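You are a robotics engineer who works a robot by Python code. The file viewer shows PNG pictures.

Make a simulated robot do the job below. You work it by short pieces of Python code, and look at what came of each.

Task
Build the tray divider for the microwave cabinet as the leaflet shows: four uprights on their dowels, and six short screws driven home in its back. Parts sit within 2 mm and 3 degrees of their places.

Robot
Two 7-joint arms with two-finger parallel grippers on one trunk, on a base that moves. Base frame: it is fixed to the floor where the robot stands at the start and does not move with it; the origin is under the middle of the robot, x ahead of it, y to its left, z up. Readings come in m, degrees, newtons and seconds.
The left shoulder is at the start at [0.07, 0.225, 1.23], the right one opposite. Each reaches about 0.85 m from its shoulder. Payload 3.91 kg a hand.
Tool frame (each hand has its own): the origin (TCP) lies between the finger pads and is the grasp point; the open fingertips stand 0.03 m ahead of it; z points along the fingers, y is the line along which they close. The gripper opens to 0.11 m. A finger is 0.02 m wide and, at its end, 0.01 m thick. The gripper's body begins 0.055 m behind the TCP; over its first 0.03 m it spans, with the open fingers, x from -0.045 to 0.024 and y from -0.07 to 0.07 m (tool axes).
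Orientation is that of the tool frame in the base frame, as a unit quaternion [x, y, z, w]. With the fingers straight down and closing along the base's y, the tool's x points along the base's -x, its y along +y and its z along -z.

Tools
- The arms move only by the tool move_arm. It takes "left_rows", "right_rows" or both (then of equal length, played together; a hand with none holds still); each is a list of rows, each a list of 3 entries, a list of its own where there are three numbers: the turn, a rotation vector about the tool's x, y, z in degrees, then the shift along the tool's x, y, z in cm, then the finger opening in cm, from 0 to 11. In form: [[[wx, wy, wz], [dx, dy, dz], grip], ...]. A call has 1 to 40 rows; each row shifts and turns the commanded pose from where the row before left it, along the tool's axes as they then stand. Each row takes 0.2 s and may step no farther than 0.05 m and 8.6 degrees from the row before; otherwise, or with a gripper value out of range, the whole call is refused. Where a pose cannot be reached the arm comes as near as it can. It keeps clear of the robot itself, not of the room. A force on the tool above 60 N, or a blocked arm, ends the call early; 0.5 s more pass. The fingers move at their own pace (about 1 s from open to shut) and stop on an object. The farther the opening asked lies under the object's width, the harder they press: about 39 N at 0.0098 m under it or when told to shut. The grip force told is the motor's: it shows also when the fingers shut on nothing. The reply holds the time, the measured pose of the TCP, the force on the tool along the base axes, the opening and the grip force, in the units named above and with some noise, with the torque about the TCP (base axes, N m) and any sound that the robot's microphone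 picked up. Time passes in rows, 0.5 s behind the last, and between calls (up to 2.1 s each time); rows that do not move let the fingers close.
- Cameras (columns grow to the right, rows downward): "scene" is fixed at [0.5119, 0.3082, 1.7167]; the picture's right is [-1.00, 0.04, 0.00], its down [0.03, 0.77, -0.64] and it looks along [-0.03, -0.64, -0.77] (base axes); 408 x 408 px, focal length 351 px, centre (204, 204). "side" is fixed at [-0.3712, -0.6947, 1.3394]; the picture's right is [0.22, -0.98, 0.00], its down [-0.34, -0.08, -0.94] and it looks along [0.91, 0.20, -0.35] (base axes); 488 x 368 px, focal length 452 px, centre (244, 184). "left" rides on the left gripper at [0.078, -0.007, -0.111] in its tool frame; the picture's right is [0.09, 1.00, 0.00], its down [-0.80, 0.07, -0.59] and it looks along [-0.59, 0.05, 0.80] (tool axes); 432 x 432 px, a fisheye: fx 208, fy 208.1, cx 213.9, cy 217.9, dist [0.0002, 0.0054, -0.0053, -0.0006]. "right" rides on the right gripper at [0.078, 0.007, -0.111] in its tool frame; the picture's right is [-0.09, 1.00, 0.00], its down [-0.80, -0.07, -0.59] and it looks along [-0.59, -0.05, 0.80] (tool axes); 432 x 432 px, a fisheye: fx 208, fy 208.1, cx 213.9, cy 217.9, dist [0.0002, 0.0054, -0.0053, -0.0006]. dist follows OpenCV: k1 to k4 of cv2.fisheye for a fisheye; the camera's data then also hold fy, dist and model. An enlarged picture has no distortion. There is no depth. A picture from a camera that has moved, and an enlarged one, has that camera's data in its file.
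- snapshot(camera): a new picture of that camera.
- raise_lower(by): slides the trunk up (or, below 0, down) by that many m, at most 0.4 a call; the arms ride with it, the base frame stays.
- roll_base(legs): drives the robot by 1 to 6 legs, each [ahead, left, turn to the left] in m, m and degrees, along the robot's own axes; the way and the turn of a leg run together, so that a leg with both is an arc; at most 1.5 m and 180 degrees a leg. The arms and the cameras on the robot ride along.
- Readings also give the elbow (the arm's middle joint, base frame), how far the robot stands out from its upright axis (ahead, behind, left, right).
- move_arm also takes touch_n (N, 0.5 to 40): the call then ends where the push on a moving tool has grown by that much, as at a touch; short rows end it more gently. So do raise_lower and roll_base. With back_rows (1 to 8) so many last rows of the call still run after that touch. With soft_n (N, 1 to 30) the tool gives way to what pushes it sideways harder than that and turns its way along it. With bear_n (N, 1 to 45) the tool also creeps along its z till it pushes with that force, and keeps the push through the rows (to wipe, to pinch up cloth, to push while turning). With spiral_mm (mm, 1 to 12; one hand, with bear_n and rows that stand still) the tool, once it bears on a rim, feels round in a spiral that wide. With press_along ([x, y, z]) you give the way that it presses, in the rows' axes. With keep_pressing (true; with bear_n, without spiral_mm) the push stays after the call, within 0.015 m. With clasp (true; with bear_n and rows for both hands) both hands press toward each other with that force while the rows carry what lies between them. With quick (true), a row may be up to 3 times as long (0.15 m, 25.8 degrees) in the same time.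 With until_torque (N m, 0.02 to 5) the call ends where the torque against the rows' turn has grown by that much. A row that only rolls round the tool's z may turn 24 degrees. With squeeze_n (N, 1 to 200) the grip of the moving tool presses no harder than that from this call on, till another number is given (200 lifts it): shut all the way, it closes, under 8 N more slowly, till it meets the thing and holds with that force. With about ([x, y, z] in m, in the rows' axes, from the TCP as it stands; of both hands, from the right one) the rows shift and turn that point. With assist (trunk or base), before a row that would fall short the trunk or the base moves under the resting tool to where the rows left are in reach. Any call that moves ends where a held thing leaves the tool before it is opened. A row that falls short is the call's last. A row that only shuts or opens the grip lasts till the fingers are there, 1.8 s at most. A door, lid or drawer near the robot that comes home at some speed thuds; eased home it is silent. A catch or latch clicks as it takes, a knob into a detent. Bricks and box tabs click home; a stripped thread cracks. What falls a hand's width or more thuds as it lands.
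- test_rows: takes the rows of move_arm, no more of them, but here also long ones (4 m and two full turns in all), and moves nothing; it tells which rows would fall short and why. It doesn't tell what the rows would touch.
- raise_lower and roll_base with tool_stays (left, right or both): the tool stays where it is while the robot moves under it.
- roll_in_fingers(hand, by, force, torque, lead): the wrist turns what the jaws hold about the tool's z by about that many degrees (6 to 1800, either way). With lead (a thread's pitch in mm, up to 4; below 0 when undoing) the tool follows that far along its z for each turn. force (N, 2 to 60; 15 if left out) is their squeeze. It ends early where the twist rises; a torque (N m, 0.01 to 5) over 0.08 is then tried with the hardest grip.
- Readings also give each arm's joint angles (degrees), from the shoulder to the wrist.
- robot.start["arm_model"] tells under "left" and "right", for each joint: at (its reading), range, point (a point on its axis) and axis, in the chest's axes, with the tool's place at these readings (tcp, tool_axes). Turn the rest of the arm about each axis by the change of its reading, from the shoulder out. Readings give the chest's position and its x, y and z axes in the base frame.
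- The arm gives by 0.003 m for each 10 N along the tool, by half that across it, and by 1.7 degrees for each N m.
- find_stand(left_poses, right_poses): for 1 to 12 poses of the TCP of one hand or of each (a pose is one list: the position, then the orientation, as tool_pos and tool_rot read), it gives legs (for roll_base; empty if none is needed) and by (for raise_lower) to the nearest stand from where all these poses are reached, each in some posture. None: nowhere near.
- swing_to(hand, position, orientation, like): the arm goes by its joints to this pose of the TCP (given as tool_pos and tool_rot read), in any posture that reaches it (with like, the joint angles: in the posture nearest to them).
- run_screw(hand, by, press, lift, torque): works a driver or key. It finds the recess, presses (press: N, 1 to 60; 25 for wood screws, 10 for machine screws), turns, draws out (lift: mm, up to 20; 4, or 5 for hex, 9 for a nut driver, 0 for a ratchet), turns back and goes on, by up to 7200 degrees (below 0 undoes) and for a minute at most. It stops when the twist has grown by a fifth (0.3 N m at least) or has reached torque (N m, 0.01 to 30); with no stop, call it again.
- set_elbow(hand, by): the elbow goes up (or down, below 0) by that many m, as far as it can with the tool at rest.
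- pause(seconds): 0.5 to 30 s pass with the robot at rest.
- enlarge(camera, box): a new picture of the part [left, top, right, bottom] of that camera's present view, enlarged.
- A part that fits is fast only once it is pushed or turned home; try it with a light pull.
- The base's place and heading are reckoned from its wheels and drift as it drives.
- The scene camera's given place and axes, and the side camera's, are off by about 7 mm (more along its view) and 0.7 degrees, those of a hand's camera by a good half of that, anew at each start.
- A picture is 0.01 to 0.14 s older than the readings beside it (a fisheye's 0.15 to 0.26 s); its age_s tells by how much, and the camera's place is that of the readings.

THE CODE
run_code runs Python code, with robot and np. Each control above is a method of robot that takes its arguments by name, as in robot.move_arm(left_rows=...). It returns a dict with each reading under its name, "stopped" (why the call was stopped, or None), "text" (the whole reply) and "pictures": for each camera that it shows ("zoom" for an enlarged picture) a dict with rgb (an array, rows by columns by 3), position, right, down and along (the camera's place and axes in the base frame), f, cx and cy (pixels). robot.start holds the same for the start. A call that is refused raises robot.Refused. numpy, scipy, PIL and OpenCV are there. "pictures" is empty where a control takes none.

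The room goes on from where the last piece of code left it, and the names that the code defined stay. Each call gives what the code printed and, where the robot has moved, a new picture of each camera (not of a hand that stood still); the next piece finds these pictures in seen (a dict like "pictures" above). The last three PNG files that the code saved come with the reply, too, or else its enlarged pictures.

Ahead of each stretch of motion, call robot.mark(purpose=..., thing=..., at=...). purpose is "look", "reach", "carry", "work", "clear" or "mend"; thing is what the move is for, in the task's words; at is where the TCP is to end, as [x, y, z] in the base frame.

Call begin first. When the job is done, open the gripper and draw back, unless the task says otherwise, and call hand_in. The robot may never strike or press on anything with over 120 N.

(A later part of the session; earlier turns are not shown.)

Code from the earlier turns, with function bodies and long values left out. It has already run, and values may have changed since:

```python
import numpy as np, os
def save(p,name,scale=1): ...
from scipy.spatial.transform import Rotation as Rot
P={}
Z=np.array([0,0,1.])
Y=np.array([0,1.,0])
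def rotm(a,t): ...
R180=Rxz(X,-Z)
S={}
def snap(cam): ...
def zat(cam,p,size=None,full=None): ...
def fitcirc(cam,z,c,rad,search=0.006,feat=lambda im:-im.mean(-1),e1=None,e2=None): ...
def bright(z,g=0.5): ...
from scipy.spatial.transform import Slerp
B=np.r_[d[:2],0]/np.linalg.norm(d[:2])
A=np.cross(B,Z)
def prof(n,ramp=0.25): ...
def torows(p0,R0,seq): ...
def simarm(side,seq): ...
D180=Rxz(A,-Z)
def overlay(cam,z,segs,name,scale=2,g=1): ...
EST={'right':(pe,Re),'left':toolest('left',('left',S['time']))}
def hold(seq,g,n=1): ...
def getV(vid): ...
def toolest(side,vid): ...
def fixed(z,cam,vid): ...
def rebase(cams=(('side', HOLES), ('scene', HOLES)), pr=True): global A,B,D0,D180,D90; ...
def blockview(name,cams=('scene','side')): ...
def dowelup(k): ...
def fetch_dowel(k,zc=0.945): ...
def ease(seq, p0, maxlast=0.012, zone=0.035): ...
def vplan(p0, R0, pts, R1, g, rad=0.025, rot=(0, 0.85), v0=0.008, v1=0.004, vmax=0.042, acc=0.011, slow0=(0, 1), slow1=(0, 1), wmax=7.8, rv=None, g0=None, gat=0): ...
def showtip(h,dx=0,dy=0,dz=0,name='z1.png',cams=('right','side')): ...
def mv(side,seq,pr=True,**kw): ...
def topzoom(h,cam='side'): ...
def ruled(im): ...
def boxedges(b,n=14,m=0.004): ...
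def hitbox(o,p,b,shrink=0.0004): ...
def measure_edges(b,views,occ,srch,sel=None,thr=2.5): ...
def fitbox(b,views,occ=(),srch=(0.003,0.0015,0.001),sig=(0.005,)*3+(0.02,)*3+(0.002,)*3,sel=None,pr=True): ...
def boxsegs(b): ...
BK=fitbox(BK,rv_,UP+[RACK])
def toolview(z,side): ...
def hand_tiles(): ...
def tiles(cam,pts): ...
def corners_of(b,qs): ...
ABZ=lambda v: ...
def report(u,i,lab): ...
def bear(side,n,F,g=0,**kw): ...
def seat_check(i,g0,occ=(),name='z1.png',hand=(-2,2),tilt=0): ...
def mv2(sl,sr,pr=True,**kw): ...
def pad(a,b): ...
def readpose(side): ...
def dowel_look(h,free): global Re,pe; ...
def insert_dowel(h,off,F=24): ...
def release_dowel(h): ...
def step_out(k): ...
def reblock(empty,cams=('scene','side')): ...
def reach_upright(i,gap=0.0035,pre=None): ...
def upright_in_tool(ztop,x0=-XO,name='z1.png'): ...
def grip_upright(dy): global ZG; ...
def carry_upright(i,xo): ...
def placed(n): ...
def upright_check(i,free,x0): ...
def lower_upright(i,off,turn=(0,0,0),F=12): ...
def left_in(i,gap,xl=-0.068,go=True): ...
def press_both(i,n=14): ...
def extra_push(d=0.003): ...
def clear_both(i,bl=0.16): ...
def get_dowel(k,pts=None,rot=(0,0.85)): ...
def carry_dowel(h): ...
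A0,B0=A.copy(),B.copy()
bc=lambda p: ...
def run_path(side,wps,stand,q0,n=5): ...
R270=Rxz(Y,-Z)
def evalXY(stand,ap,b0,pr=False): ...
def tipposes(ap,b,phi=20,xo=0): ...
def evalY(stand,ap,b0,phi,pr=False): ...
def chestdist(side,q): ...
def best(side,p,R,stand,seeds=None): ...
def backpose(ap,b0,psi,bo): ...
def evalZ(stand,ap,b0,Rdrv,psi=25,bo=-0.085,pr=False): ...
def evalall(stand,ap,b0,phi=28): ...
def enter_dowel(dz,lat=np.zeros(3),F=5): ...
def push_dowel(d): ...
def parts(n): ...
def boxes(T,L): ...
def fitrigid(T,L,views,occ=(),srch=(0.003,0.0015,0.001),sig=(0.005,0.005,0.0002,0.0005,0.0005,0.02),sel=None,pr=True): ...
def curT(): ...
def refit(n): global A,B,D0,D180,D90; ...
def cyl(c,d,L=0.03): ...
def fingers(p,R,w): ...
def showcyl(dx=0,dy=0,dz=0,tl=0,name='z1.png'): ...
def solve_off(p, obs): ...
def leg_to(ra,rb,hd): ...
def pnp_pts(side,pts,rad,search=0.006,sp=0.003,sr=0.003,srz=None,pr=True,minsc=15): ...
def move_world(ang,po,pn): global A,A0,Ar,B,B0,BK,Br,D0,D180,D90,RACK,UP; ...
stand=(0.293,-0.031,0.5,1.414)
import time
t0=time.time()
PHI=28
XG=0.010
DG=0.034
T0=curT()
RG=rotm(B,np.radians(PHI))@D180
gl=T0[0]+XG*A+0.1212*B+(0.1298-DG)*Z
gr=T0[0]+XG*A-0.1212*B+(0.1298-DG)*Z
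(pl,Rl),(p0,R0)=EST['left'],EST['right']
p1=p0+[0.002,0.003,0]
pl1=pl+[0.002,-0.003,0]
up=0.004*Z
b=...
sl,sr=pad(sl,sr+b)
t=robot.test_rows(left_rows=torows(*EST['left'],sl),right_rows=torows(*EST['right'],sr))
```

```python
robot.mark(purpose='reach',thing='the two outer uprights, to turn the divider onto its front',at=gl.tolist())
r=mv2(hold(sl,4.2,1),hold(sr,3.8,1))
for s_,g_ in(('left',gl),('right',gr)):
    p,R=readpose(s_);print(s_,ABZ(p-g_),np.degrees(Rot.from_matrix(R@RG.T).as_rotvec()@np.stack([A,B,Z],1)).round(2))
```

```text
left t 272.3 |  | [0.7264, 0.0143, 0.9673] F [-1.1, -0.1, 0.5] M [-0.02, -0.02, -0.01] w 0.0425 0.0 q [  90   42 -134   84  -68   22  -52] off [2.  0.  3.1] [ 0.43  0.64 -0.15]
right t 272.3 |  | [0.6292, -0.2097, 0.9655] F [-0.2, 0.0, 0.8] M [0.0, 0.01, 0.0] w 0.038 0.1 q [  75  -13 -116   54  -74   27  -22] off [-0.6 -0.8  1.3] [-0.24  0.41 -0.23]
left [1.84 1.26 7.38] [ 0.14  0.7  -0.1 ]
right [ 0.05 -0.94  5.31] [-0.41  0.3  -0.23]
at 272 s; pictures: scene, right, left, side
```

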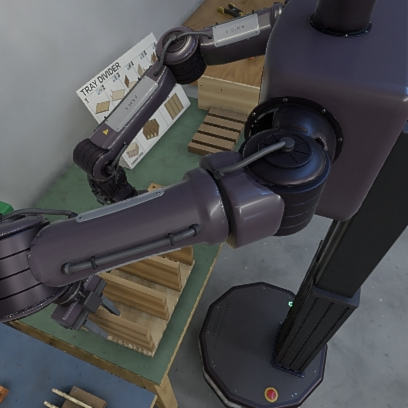

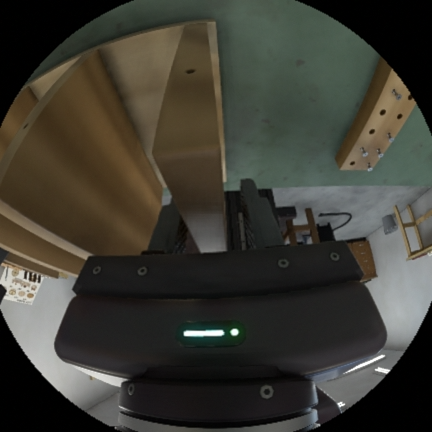

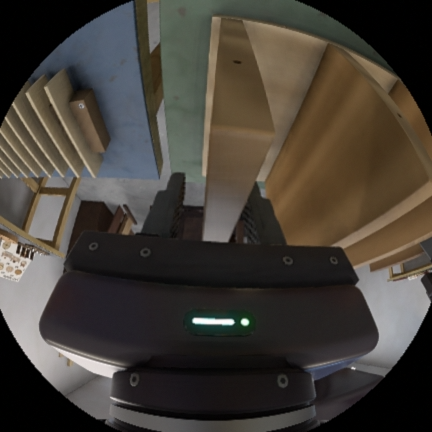

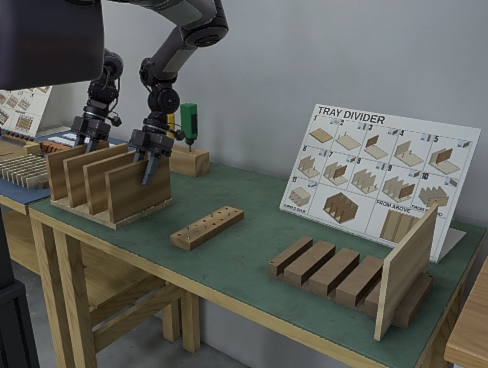

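```python
EST['left']=readpose('left');EST['right']=readpose('right')
vs=refit(4);T0=curT();print(T0[0],A)
for s_,j in(('left',0),('right',3)):
    u=boxes(T0,parts(4))[1+j];f=snap(s_)
    pts=[u[0]+0.1*A+0.06*Z,u[0]+0.1*A+0.03*Z,u[0]+0.1*A-0.03*Z,u[0]+0.065*Z+0.07*A]
    v=[(s_,zat(s_,p,size=90,full=f)) for p in pts]
    uf=fitbox(u,v,sig=(0.004,0.004,0.004,0.01,0.01,0.01,1e-5,1e-5,1e-5),sel=lambda q,i,cam:q[0]>0.6)
    ph=uf[0]+uf[1]@[0.09985,0,0.035]
    p,r_,e,sc=fitcirc(s_,zat(s_,ph,full=f),ph,0.0015,0.008,e1=uf[1][:,1],e2=uf[1][:,2]);print('pilot in upright frame',((p-uf[0])@uf[1]*1000).round(2),r_,e,sc)
    save(overlay(s_,zat(s_,pts[1],size=200,full=f),boxsegs(u),None,2,0.8),s_+'.png')
```

```text
rigid n [123, 155, 72, 148, 90, 91, 142, 116, 32] med 0.11 d [ 0.01  0.15 -0.02] [-0.02 -0.01  0.05] sd [0.03 0.03 0.03] [0.01 0.02 0.01]
[ 0.668  -0.0932  0.8644] [ 0.9209 -0.3898  0.    ]
fit n [12, 28, 31, 4] med 0.02 d [1.77 0.77 1.05] [ 0.03 -0.09 -0.2 ] dims [199.7  14.6 129.5] sd [0.15 0.4  0.52] [0.06 0.11 0.24]
pilot in upright frame [99.85 -6.08 28.5 ] 0.001464594281199261 0.00017890404146275572 10.905803680419922
fit n [12, 21, 26, 4] med 0.02 d [ 1.25 -0.17  1.39] [-0.03 -0.12  0.07] dims [199.7  14.6 129.5] sd [0.11 0.48 0.37] [0.05 0.08 0.28]
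pilot in upright frame [99.85  5.89 26.73] 0.0016230458452139386 0.00015853945469399735 8.983646392822266
at 272 s; pictures: left.png, right.png
```

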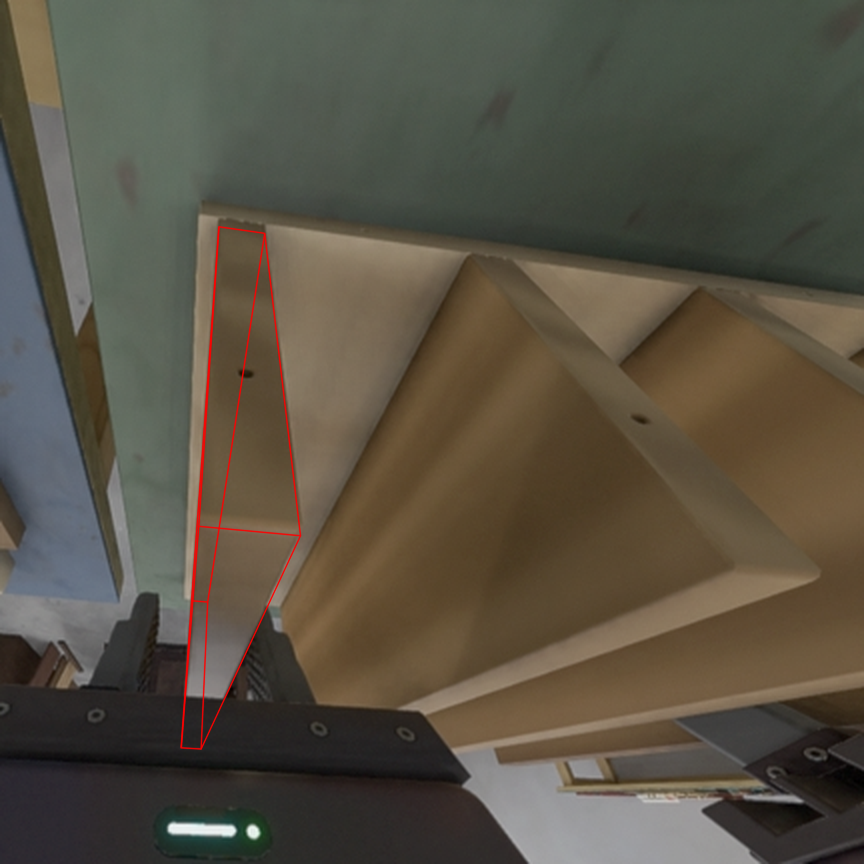

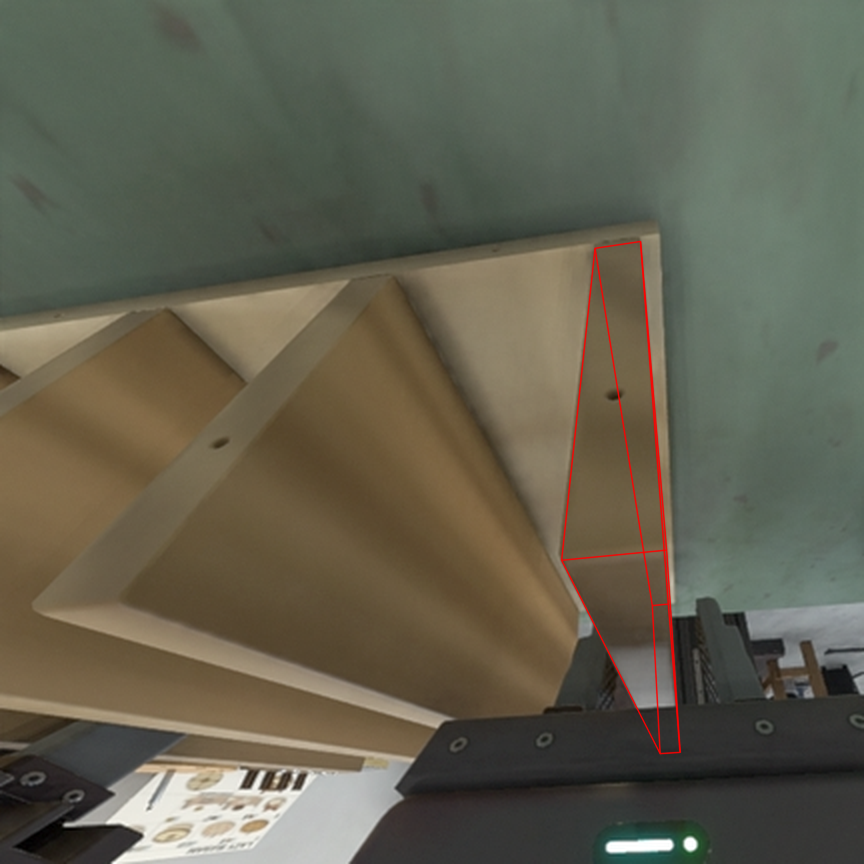

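```python
gl=T0[0]+XG*A+0.1212*B+(0.1298-DG)*Z;gr=T0[0]+XG*A-0.1212*B+(0.1298-DG)*Z
gl_=gl+0.0008*B+0.001*Z+0.001*A;gr_=gr+0.001*Z+0.001*A
def approach(side,p,R,gs):
    p0,R0=EST[side];sp=Slerp([0,1],Rot.from_matrix([R0,R]))
    return [(p0+(p-p0)*t,sp(t).as_matrix(),g) for t,g in gs]
gs=[(0.55,2.6),(1,2.0),(1,0),(1,0),(1,0),(1,0)]
robot.mark(purpose='reach',thing='the two outer uprights',at=gl.tolist())
r=mv2(approach('left',gl_,RG,gs),approach('right',gr_,RG,gs),squeeze_n=200)
print(r.get('left_mean force'),r.get('right_mean force'))
PV0=T0[0]-0.09985*A-0.0149*Z
PV1=0.785*A0+0.055*B0+PV0[2]*Z
GL=(EST['left'][0]-PV0,EST['left'][1]);GRr=(EST['right'][0]-PV0,EST['right'][1])
def tipseq(G,path): return [(pv+rotm(B,-np.radians(th))@G[0],rotm(B,-np.radians(th))@G[1],0) for pv,th in path]
ss=lambda u:(lambda v:v*v*(3-2*v))(np.clip(u,0,1))
N=22;path=[]
for k in range(1,N+1):
    dz=0.017*ss(k/4)*(1-ss((k-15)/7));u=ss((k-2)/17);th=52*ss((k-4)/18)
    path.append((PV0+(PV1-PV0)*u+dz*Z,th));print(k,bc(path[-1][0]),round(th,1),'rear edge',bc(path[-1][0]+rotm(B,-np.radians(th))@(0.2*A)))
sl,sr=tipseq(GL,path),tipseq(GRr,path)
path2=[(PV1,th) for th in np.linspace(56,90,7)]
t=robot.test_rows(left_rows=torows(*EST['left'],sl+tipseq(GL,path2)),right_rows=torows(*EST['right'],sr+tipseq(GRr,path2)));print(t['text'])
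```

```text
left t 274.2 |  | [0.7252, 0.016, 0.9621] F [-2.9, -3.4, 0.4] M [0.03, -0.21, 0.04] w 0.015 39.1 q [  89   44 -132   85  -68   21  -52] off [-0.4  1.2  0.9] [-0.33 -0.31  0.  ]
right t 274.2 |  | [0.6289, -0.2077, 0.9617] F [0.5, 0.7, 1.0] M [0.13, 0.03, -0.06] w 0.0151 39.0 q [  75  -13 -116   54  -73   27  -22] off [-1.9  1.5  0.5] [ 0.01 -0.01  0.16]
[-2.55, -3.03, 0.04] [-0.31, 1.15, -0.07]
1 [0.553 0.171 0.852] 0.0 rear edge [0.753 0.169 0.852]
2 [0.553 0.171 0.858] 0.0 rear edge [0.753 0.169 0.858]
3 [0.555 0.17  0.864] 0.0 rear edge [0.755 0.168 0.864]
4 [0.562 0.166 0.866] 0.0 rear edge [0.762 0.165 0.866]
5 [0.572 0.161 0.866] 0.5 rear edge [0.772 0.159 0.868]
6 [0.585 0.154 0.866] 1.8 rear edge [0.785 0.152 0.873]
7 [0.601 0.145 0.866] 3.9 rear edge [0.801 0.144 0.88 ]
8 [0.619 0.136 0.866] 6.6 rear edge [0.818 0.135 0.889]
9 [0.639 0.126 0.866] 9.8 rear edge [0.836 0.124 0.901]
10 [0.659 0.115 0.866] 13.5 rear edge [0.853 0.114 0.913]
11 [0.679 0.104 0.866] 17.5 rear edge [0.87  0.103 0.927]
12 [0.7   0.094 0.866] 21.7 rear edge [0.885 0.093 0.94 ]
13 [0.719 0.084 0.866] 26.0 rear edge [0.899 0.082 0.954]
14 [0.737 0.074 0.866] 30.3 rear edge [0.91  0.073 0.967]
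15 [0.753 0.066 0.866] 34.5 rear edge [0.918 0.065 0.98 ]
16 [0.766 0.059 0.866] 38.5 rear edge [0.923 0.058 0.99 ]
17 [0.777 0.053 0.863] 42.2 rear edge [0.925 0.052 0.997]
18 [0.783 0.05  0.86 ] 45.4 rear edge [0.923 0.049 1.002]
19 [0.785 0.049 0.856] 48.1 rear edge [0.919 0.048 1.005]
20 [0.785 0.049 0.853] 50.2 rear edge [0.913 0.048 1.007]
21 [0.785 0.049 0.85 ] 51.5 rear edge [0.91  0.048 1.007]
22 [0.785 0.049 0.849] 52.0 rear edge [0.909 0.048 1.007]
right hand would fall short: row 29 (row 29: the arm would meet the robot's body; short by 0.011 m and 4.0 degrees; another posture of the arm reaches the last pose; with assist the robot looks for a place from which the rows are in reach)
at 274 s; pictures: scene, right, left, side
```

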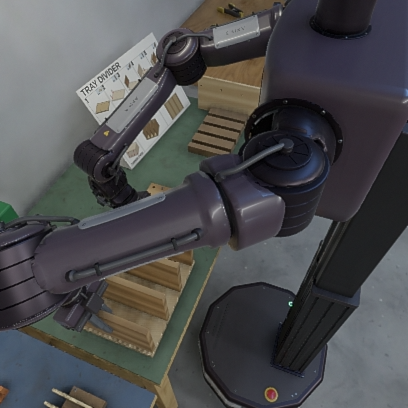

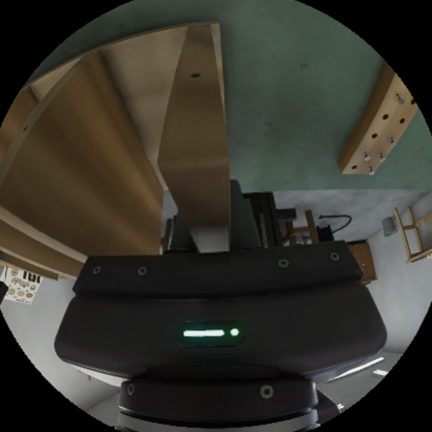

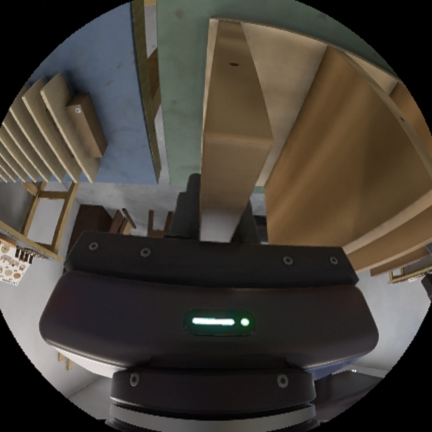

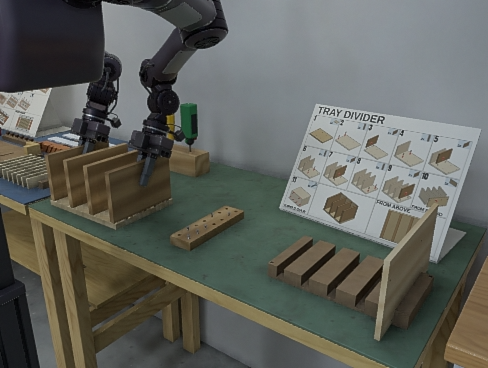

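```python
def mkpath(ap,b0,thm=52):
    PV1=ap*A0+b0*B0+PV0[2]*Z;path=[]
    for k in range(1,N+1):
        dz=0.017*ss(k/4)*(1-ss((k-15)/7));u=ss((k-2)/17);th=thm*ss((k-4)/18)
        path.append((PV0+(PV1-PV0)*u+dz*Z,th))
    return path,[(PV1,th) for th in np.linspace(thm+4,90,7)]
for ap,b0 in((0.785,0.04),(0.80,0.055),(0.80,0.04),(0.815,0.055),(0.815,0.04),(0.83,0.045),(0.80,0.08)):
    path,path2=mkpath(ap,b0)
    L_=tipseq(GL,path+path2);R_=tipseq(GRr,path+path2)
    for l in(L_,R_):
        p,R,g=l[-1];l+=[(p-0.04*A+0.01*Z,R,4),(p-0.08*A+0.02*Z,R,4)]
    t=robot.test_rows(left_rows=torows(*EST['left'],L_),right_rows=torows(*EST['right'],R_));print(ap,b0,t['text'])
print(t.keys())
o=simarm('right',R_[:-2]);print([x[0].round() for x in o[-3:]],bc(o[-1][2]))
```

```text
0.785 0.04 right hand would fall short: row 29 (row 29: the arm would meet the robot's body; short by 0.008 m and 3.0 degrees; another posture of the arm reaches the last pose; with assist the robot looks for a place from which the rows are in reach)
0.8 0.055 every row is in reach
0.8 0.04 right hand would fall short: row 31 (row 31: the arm would meet the robot's body; short by 0.027 m and 0.0 degrees; another posture of the arm reaches the last pose; with assist the robot looks for a place from which the rows are in reach)
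0.815 0.055 every row is in reach
0.815 0.04 right hand would fall short: row 31 (row 31: the arm would meet the robot's body; short by 0.009 m and 0.0 degrees; another posture of the arm reaches the last pose; with assist the robot looks for a place from which the rows are in reach)
0.83 0.045 every row is in reach
0.8 0.08 right hand would fall short: row 29 (row 29: the arm would meet the robot's body; short by 0.005 m and 2.0 degrees; another posture of the arm reaches the last pose; with assist the robot looks for a place from which the rows are in reach)
dict_keys(['stopped', 'text', 'right hand would fall short', 'pictures'])
[array([  72.,    6., -123.,  101.,  -69.,  -74.,   13.]), array([  65.,    7., -122.,   99.,  -70.,  -86.,   12.]), array([  61.,    6., -124.,   96.,  -66.,  -95.,   10.])] [ 0.625 -0.268  1.259]
at 274 s; pictures: scene, side
```

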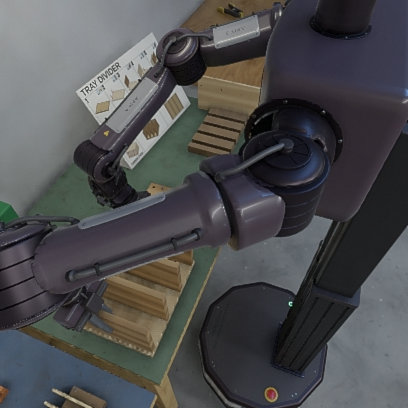

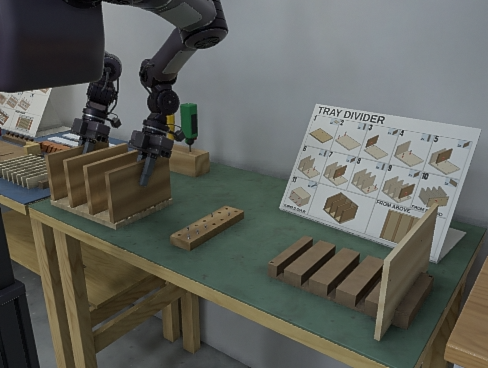

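```python
N=24
def mkpath(ap,b0,thm=56):
    PV1=ap*A0+b0*B0+PV0[2]*Z;path=[]
    for k in range(1,N+1):
        dz=0.017*ss(k/4)*(1-ss((k-18)/6));u=ss((k-2)/21);th=thm*ss((k-3)/20)
        path.append((PV0+(PV1-PV0)*u+dz*Z,th))
    return path,[(PV1,thm+(90-thm)*t) for t in prof(9,0.35)]
path,path2=mkpath(0.818,0.055)
rear=[np.array([A0,B0,Z])@(pv+rotm(B,-np.radians(th))@(0.2*A+0.135*B)) for pv,th in path];print(np.round(rear,3)[10:])
L_=tipseq(GL,path+path2);R_=tipseq(GRr,path+path2)
t=robot.test_rows(left_rows=torows(*EST['left'],L_),right_rows=torows(*EST['right'],R_));print(t['text'])
assert 'every row' in t['text'] and max(x[0] for x in rear)<0.945
robot.mark(purpose='carry',thing='the divider, turned onto its front',at=R_[-1][0].tolist())
r=mv2(tipseq(GL,path),tipseq(GRr,path))
```

```text
[[0.844 0.263 0.934]
 [0.858 0.255 0.947]
 [0.871 0.246 0.96 ]
 [0.882 0.237 0.973]
 [0.892 0.229 0.985]
 [0.901 0.221 0.996]
 [0.909 0.214 1.005]
 [0.915 0.207 1.013]
 [0.921 0.202 1.019]
 [0.925 0.197 1.021]
 [0.927 0.193 1.021]
 [0.929 0.191 1.019]
 [0.93  0.19  1.017]
 [0.93  0.19  1.015]]
every row is in reach
left t 279.2 |  | [0.7927, -0.1416, 1.0054] F [-1.9, -2.0, -10.0] M [0.25, 0.22, -0.27] w 0.015 39.0 q [  90   49 -124  110  -40  -34  -39] off [-1.1  3.1  1.6] [ 0.34  0.55 -0.03]
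right t 279.2 |  | [0.6988, -0.3681, 1.0054] F [1.8, 3.4, -6.8] M [0.21, 0.24, -0.02] w 0.0151 39.0 q [  91   14 -124   99  -53  -31   -7] off [0.3 0.2 2.1] [ 0.54  0.76 -0.03]
at 279 s; pictures: scene, right, left, side
```

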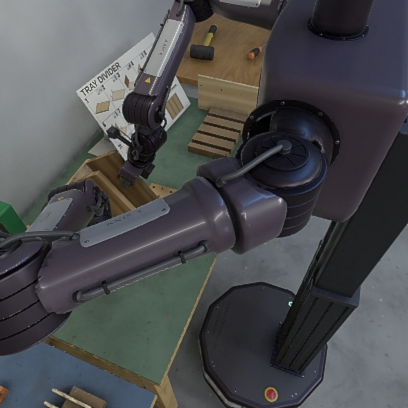

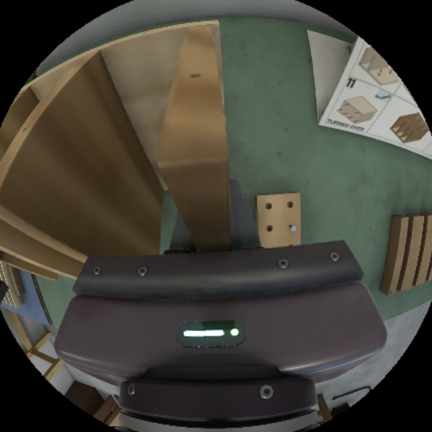

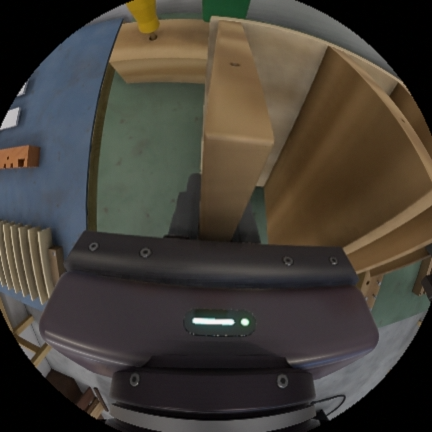

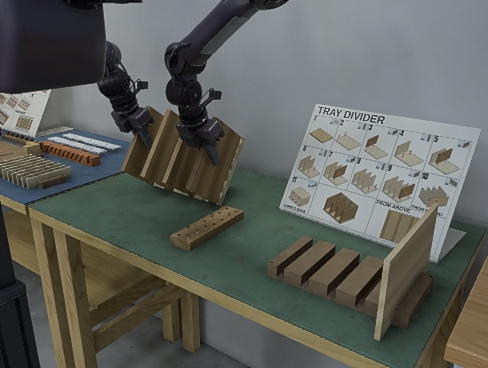

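```python
PV1=path[-1][0];Q=rotm(B,-np.radians(55.3))
Tc=(PV1+0.002*Z+Q@(T0[0]-PV0),Q@T0[1])
loc=lambda T,v:T[0]+T[1]@np.array(v,float)
vs=tiles('side',[loc(Tc,v) for v in((-0.08,-0.12,0.02),(-0.08,-0.1,0.11),(-0.08,0.05,0.11),(0.08,-0.13,0.0),(0,-0.13,0),(0.03,0.02,0.13))])+tiles('scene',[loc(Tc,(0.09,-0.08,0.05))])
Tf=fitrigid(Tc,parts(4),vs,sig=(0.004,0.004,0.004,0.02,0.02,0.02))
for b_ in(-0.135,0.135): print('edge',ABZ(loc(Tf,(-0.09985,b_,-0.01475))-PV1))
print(np.degrees(Rot.from_matrix(Tf[1]@T0[1].T).as_rotvec()@T0[1]).round(2))
z=zat('side',loc(Tf,(0,0,0.05)),size=170);save(overlay('side',z,sum([boxsegs(b) for b in boxes(Tf,parts(4))],[]),None,2,0.7),'z1.png')
```

```text
rigid n [102, 166, 143, 55, 71, 83, 103] med 0.10 d [-2.48  1.03  1.59] [ 0.06  0.25 -0.17] sd [0.03 0.07 0.08] [0.02 0.02 0.01]
edge [  -3.35 -133.66    0.74]
edge [ -3.13 136.34   1.55]
[  0.14 -55.05  -0.13]
at 279 s; pictures: z1.png
```

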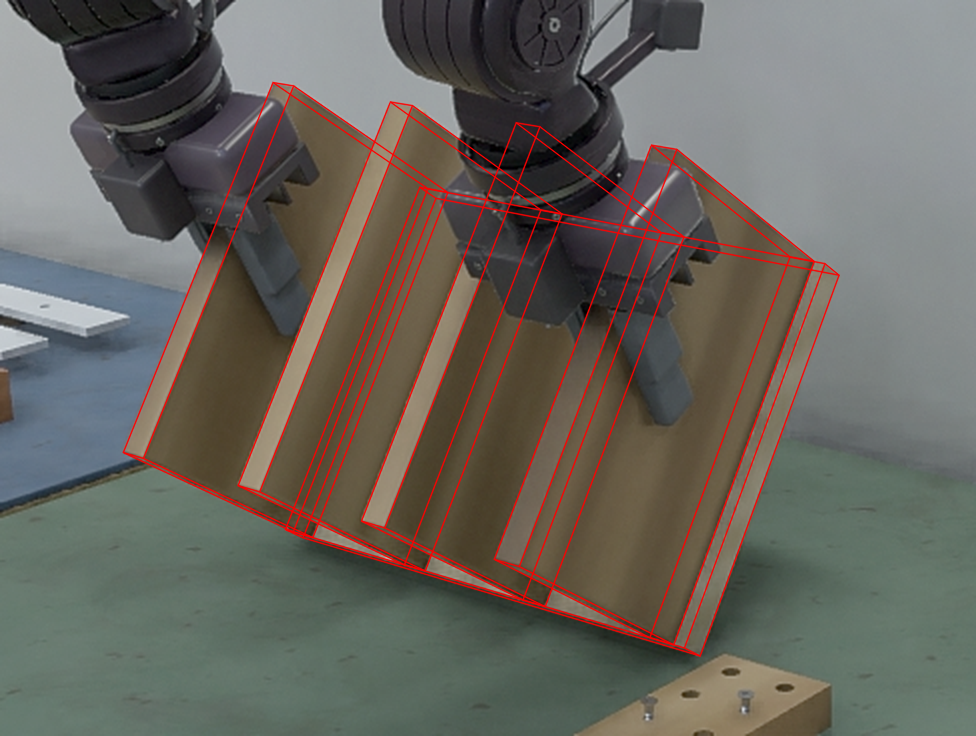

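```python
PVa=PV1-0.0032*A+0.001*Z
def fin(side):
    p0,R0=EST[side];o=[]
    for k,t in enumerate(prof(11,0.4)):
        Q=rotm(B,-np.radians(35.3*t));o.append((PVa+Q@(p0-PVa)-0.003*ss((k+1)/3)*Z,Q@R0,0))
    return hold(o,0,2)
sl,sr=fin('left'),fin('right')
t=robot.test_rows(left_rows=torows(*EST['left'],sl),right_rows=torows(*EST['right'],sr));print(t['text'])
assert 'every row' in t['text']
r=mv2(sl,sr)
print(r.get('left_mean force'),r.get('right_mean force'))
Q=rotm(B,-np.radians(90));Tc=(PVa-0.001*Z+Q@(T0[0]-PV0),Q@T0[1])
vs=tiles('side',[loc(Tc,v) for v in((-0.08,-0.12,0.02),(-0.08,-0.1,0.11),(-0.08,0.05,0.11),(0.08,-0.13,0.0),(0.08,-0.1,0.12),(0.08,0.04,0.12))])+tiles('scene',[loc(Tc,(0.09,-0.08,0.05))])
Tf=fitrigid(Tc,parts(4),vs,sig=(0.004,0.004,0.004,0.02,0.02,0.02))
for b_ in(-0.135,0.135):
    for h_ in(-0.01475,0.13): print('corner',ABZ(loc(Tf,(-0.09985,b_,h_))-PV1))
print(np.degrees(Rot.from_matrix(Tf[1]@Tc[1].T).as_rotvec()@T0[1]).round(2))
```

```text
every row is in reach
left t 281.9 |  | [0.7167, -0.11, 0.9612] F [-0.2, -3.2, -5.5] M [-0.05, -0.03, -0.11] w 0.015 39.5 q [  53   44 -140  105   81  -50 -122] off [-0.2  2.1  4.4] [0.   0.18 0.05]
right t 281.9 |  | [0.6237, -0.3358, 0.9589] F [4.4, 1.0, 5.6] M [0.22, 0.57, 0.07] w 0.0152 39.2 q [  66    6 -130   98  -62  -92   12] off [1.7 0.  2.9] [0.12 0.31 0.2 ]
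[-0.24, -3.06, -5.99] [4.64, 0.95, 6.71]
rigid n [60, 74, 77, 100, 107, 54, 116] med 0.13 d [ 0.63  1.51 -0.38] [ 0.24 -0.05 -0.11] sd [0.04 0.05 0.05] [0.02 0.03 0.02]
corner [  -2.34 -133.24    0.39]
corner [-147.09 -133.84    0.28]
corner [ -3.45 136.76   0.9 ]
corner [-148.2   136.16    0.78]
[ 0.11 -0.05  0.24]
at 282 s; pictures: scene, right, left, side, 1233_zoom.png, 1234_zoom.png, 1236_zoom.png
```

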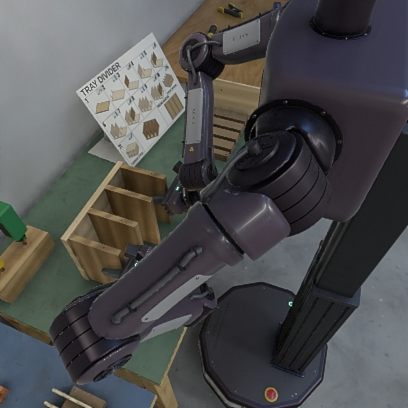

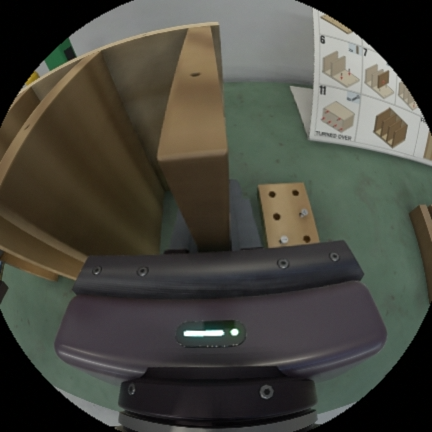

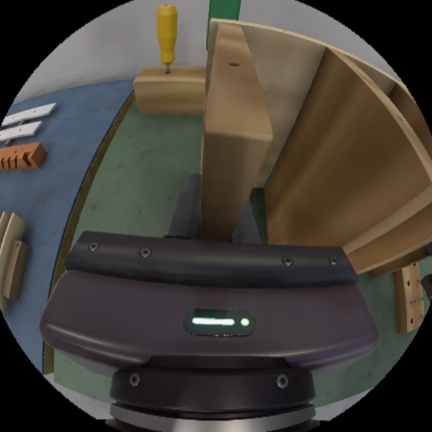

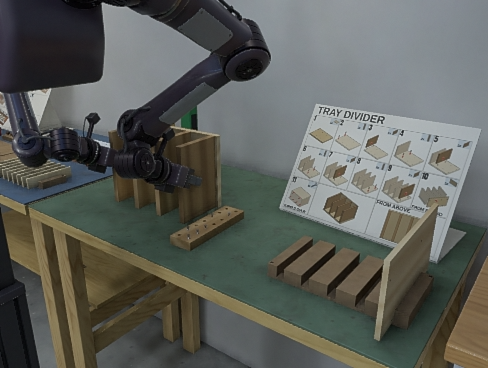

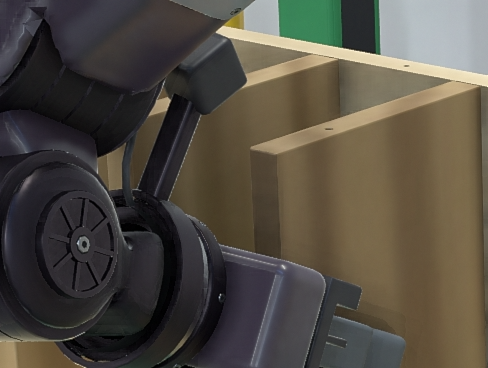

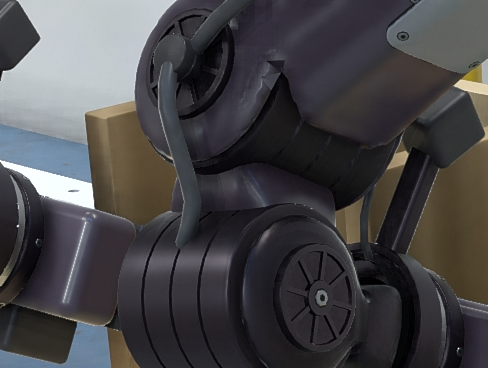

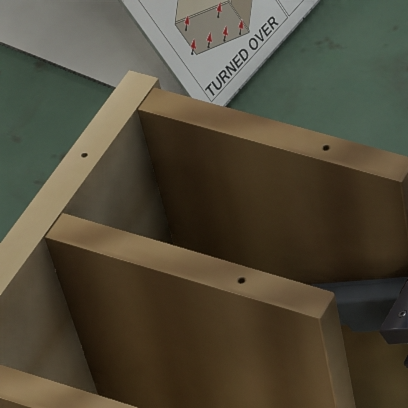

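```python
TA=Tf
zs=zat('scene',BK[0]+0.01*Z,size=90);save(bright(zs,0.8),'z1.png',2)
zd=zat('scene',P['edh']+0.08*Z,size=90);save(bright(zd,0.8),'z2.png',2)
f=snap('left');zl=zat('left',P['edh']+0.10*Z,size=120,full=f);save(bright(zl,0.8),'z3.png',2)
```

```text
at 282 s; pictures: z1.png, z2.png, z3.png
```

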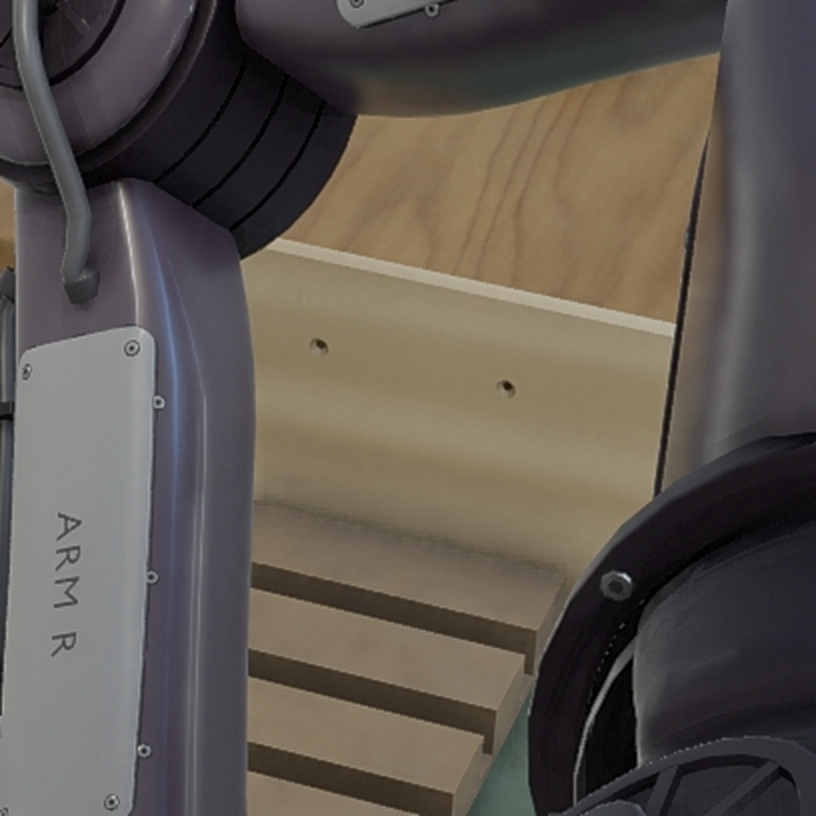

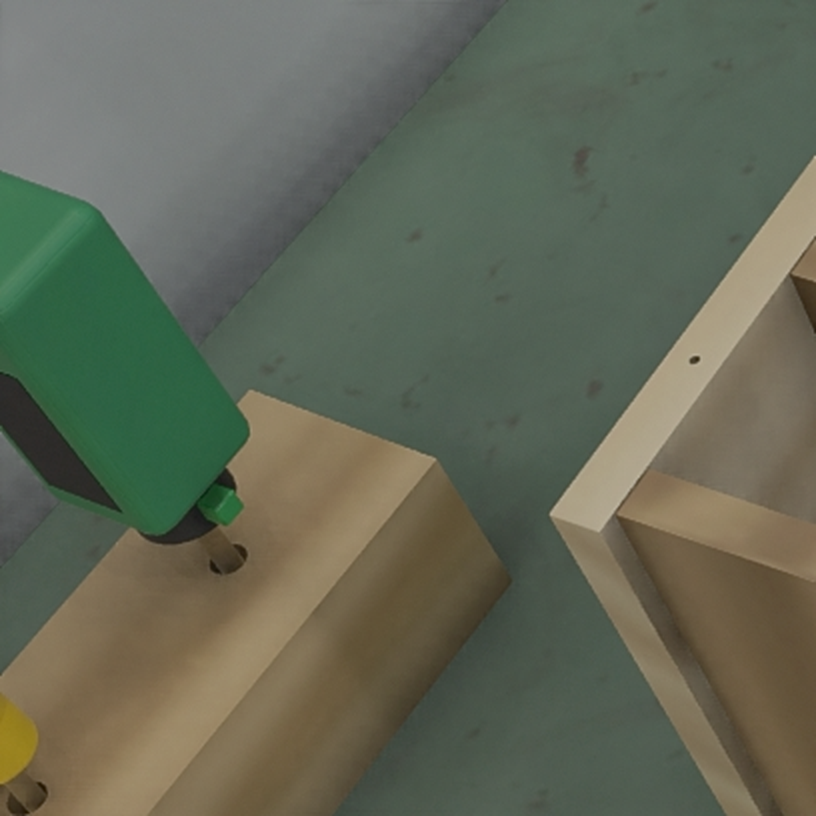

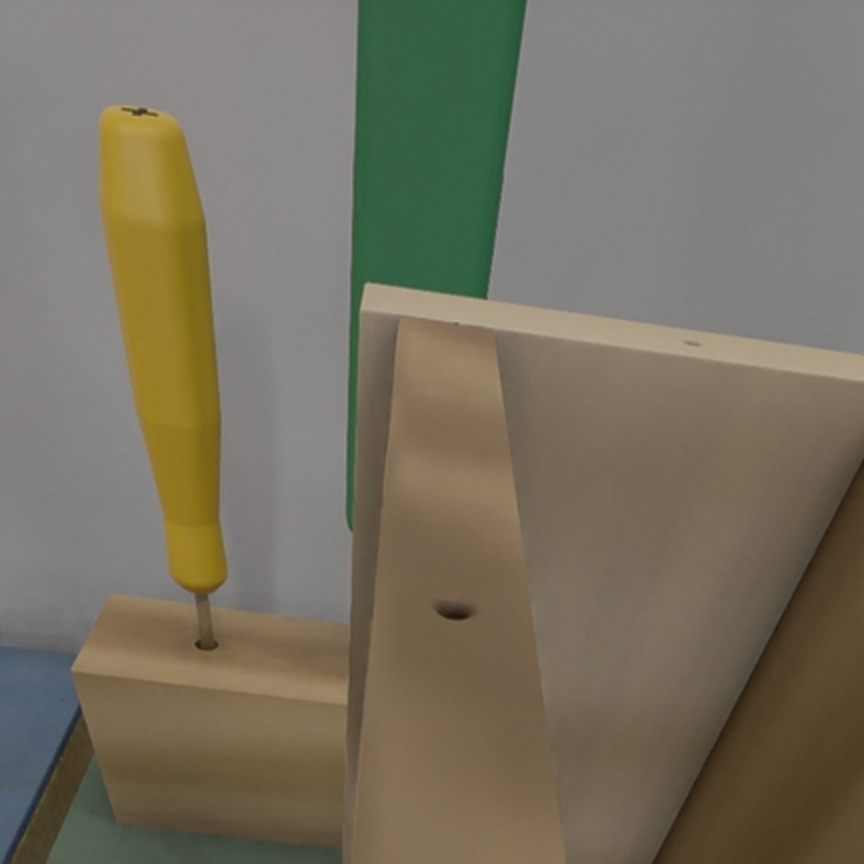

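```python
W=lambda a,b,z:a*A0+b*B0+z*Z
# frame of the lying divider: Al ahead (top edge -> base), Bl left
Bl=TA[1][:,1].copy();Bl[2]=0;Bl/=np.linalg.norm(Bl);Al=np.cross(Bl,Z)
BKL=(loc(TA,(0.09985+0.0045,0,0.0575)),np.stack([-Bl,Z,-Al],1),BK[2])   # axes: length, countersunk normal, toward top edge
print(np.linalg.det(BKL[1]),np.linalg.det(BK[1]),bc(BKL[0]),bc(BK[0]))
def gripon(bk,psi,dep=0.030):
    c,R,d=bk;return c+R@np.array([0,0,d[2]/2-dep]),R@rotm(Y,np.radians(psi))@R180
p0,R0=EST['right']
for psi in(12,17,22,28):
    pg,Rg=gripon(BK,psi);pl_,Rl_=gripon(BKL,psi)
    Rm=rotm(B,np.radians(22))@R0
    seq=[(p0-0.075*A+0.035*Z,Rm,4),(W(0.62,-0.2,1.07),rotm(B,np.radians(50))@R0,4),(W(0.64,-0.42,1.08),Rg,4),(pg+0.085*Z,Rg,4),(pg,Rg,4),(pg+0.06*Z,Rg,4)]
    sp=Slerp([0,1],Rot.from_matrix([Rg,Rl_]))
    for t in(0.25,0.5,0.75,1): seq.append(((1-t)*(pg+0.10*Z)+t*(pl_+0.04*Z),sp(t).as_matrix(),0))
    seq+=[(pl_,Rl_,0),(pl_-0.07*Al,Rl_,4)]
    t=robot.test_rows(right_rows=torows(p0,R0,seq));print(psi,t['text'])
    dense=[]
    pp,RR=p0,R0
    for p,R,g in seq:
        s_=Slerp([0,1],Rot.from_matrix([RR,R]));dense+=[(pp+(p-pp)*u,s_(u).as_matrix(),g) for u in np.arange(1,6)/5];pp,RR=p,R
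    o=simarm('right',dense)
    if psi==22:
        for x in o[4::5]: print(x[0].round(),round(x[1],1),bc(x[2]))
```

```text
1.0 0.9999999999999999 [0.743 0.05  1.054] [ 0.656 -0.627  0.928]
12 right hand would fall short: row 3, 4, 5, 6, 7, 8, 9, 10, 11, 12 (row 3: the arm would meet the robot's body; short by 0.172 m and 20.0 degrees; another posture of the arm reaches the last pose; with assist the robot looks for a place from which the rows are in reach)
17 right hand would fall short: row 3, 4, 5, 6, 7, 8, 9, 10, 11, 12 (row 3: the arm would meet the robot's body; short by 0.172 m and 23.0 degrees; another posture of the arm reaches the last pose; with assist the robot looks for a place from which the rows are in reach)
22 right hand would fall short: row 3, 4, 5, 6, 7, 8, 9, 10, 11, 12 (row 3: the arm would meet the robot's body; short by 0.172 m and 27.0 degrees; another posture of the arm reaches the last pose; with assist the robot looks for a place from which the rows are in reach)
[ 47.  28. -98. 118. -63. -88. -20.] 0.0 [ 0.565 -0.378  1.224]
[ -26.  -18.    6.  139.  -53. -102. -144.] 0.0 [ 0.259 -0.164  1.149]
[  24.  -12.   51.  109.  -46. -115. -172.] 109.4 [ 0.5   -0.205  1.148]
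[  34.   21.   61.   64.  -62. -115. -172.] 60.2 [ 0.527 -0.379  1.191]
[  26.   29.   49.   47.  -67. -112. -166.] 0.0 [ 0.49  -0.414  1.19 ]
[  30.   23.   58.   61.  -62. -115. -172.] 39.4 [ 0.512 -0.385  1.185]
[  48.  -11.   85.  101.  -55. -115. -172.] 97.3 [ 0.592 -0.219  1.217]
[  82.  -23.  136.  123.  -78. -115. -172.] 81.7 [ 0.645 -0.15   1.359]
[ 118.  -16.  147.  144.  -34. -115. -172.] 317.2 [ 0.634 -0.183  1.535]
[  12.  144.  144.  144.  -39.   20. -143.] 593.6 [ 0.3   -0.419  1.656]
[170. 147. 112. 102.  47.   3. -85.] 143.4 [ 0.329 -0.402  1.155]
[170. 147. 102. 104.  57.   7. -87.] 113.8 [ 0.326 -0.402  1.155]
28 right hand would fall short: row 3, 4, 5, 6, 7, 8, 9, 10, 11, 12 (row 3: the arm would meet the robot's body; short by 0.174 m and 33.0 degrees; another posture of the arm reaches the last pose; with assist the robot looks for a place from which the rows are in reach)
at 282 s; pictures: scene, side
```

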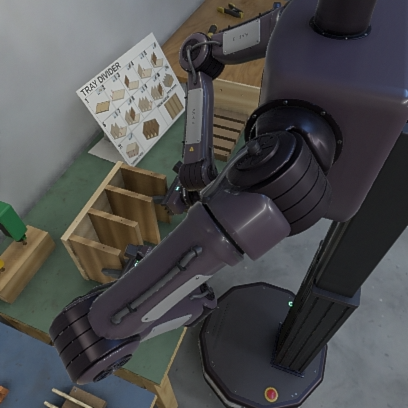

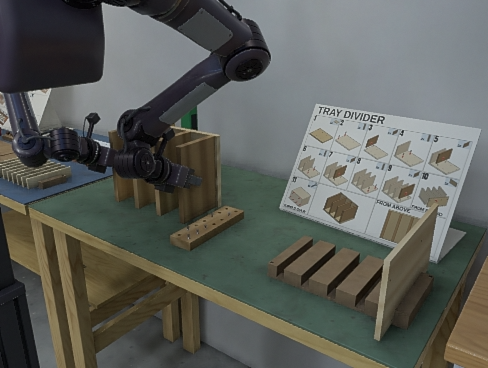

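```python
def densify(p0,R0,seq,n=5):
    dense=[];pp,RR=p0,R0
    for p,R,g in seq:
        s_=Slerp([0,1],Rot.from_matrix([RR,R]));dense+=[(pp+(p-pp)*u,s_(u).as_matrix(),g) for u in np.arange(1,n+1)/n];pp,RR=p,R
    return dense
for psi in(12,17,22,28):
    pg,Rg=gripon(BK,psi);pl_,Rl_=gripon(BKL,psi)
    Rm=rotm(B,np.radians(28))@R0
    seq=[(p0-0.07*A+0.04*Z,Rm,4),(W(0.645,-0.15,1.05),rotm(B,np.radians(55))@R0,4),(W(0.69,-0.3,1.07),rotm(B,np.radians(70))@R0,4),(W(0.68,-0.47,1.07),Rg,4),(pg+0.08*Z,Rg,4),(pg,Rg,4),(pg+0.06*Z,Rg,4)]
    sp=Slerp([0,1],Rot.from_matrix([Rg,Rl_]))
    for t in(0.25,0.5,0.75,1): seq.append(((1-t)*(pg+0.10*Z)+t*(pl_+0.04*Z),sp(t).as_matrix(),0))
    seq+=[(pl_,Rl_,0),(pl_-0.07*Al,Rl_,4)]
    t=robot.test_rows(right_rows=torows(p0,R0,seq));print(psi,t['text'])
    o=simarm('right',densify(p0,R0,seq,8))
    if psi==22:
        for x in o[7::8]: print(x[0].round(),round(x[1],1),bc(x[2]))
```

```text
12 right hand would fall short: row 3, 4, 5, 6, 7, 8, 9, 10, 11, 12, 13 (row 3: joint 6, 7 at its end (1 is at the shoulder); short by 0.069 m and 7.0 degrees; another posture of the arm reaches the last pose; with assist the robot looks for a place from which the rows are in reach)
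17 right hand would fall short: row 3, 4, 5, 6, 7, 8, 9, 10, 11, 12, 13 (row 3: joint 6, 7 at its end (1 is at the shoulder); short by 0.069 m and 7.0 degrees; another posture of the arm reaches the last pose; with assist the robot looks for a place from which the rows are in reach)
22 right hand would fall short: row 3, 4, 5, 6, 7, 8, 9, 10, 11, 12, 13 (row 3: joint 6, 7 at its end (1 is at the shoulder); short by 0.069 m and 7.0 degrees; another posture of the arm reaches the last pose; with assist the robot looks for a place from which the rows are in reach)
[ 36.  31. -82. 118. -66. -85. -30.] 0.0 [ 0.526 -0.39   1.198]
[ -18.  -11.   -5.  128.  -46. -107. -135.] 0.0 [ 0.295 -0.194  1.129]
[   5.  -15.   23.  117.  -30. -115. -172.] 36.8 [ 0.409 -0.186  1.124]
[  29.   -3.   52.   93.  -48. -115. -172.] 92.0 [ 0.523 -0.257  1.156]
[  33.   21.   60.   64.  -62. -115. -172.] 56.1 [ 0.524 -0.38   1.19 ]
[  26.   29.   49.   46.  -68. -112. -165.] 0.0 [ 0.491 -0.415  1.192]
[  30.   23.   58.   61.  -62. -115. -172.] 39.4 [ 0.512 -0.385  1.185]
[  48.  -11.   85.  101.  -55. -115. -172.] 97.4 [ 0.592 -0.219  1.217]
[  82.  -23.  136.  123.  -78. -115. -172.] 81.6 [ 0.645 -0.15   1.359]
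[ 117.  -22.  147.  144.  -30. -115. -172.] 293.6 [ 0.627 -0.149  1.524]
[ -39.  -17.  -28.  107.   -8.   10. -121.] 0.0 [ 0.203 -0.157  1.182]
[ -28.   -4.  -38.  100.   11.   15. -107.] 0.0 [ 0.241 -0.224  1.143]
[ -33.    5.  -48.  104.   22.   20. -105.] 0.0 [ 0.215 -0.264  1.155]
28 right hand would fall short: row 3, 4, 5, 6, 7, 8, 9, 10, 11, 12, 13 (row 3: joint 6, 7 at its end (1 is at the shoulder); short by 0.069 m and 7.0 degrees; another posture of the arm reaches the last pose; with assist the robot looks for a place from which the rows are in reach)
at 282 s; pictures: scene, side
```

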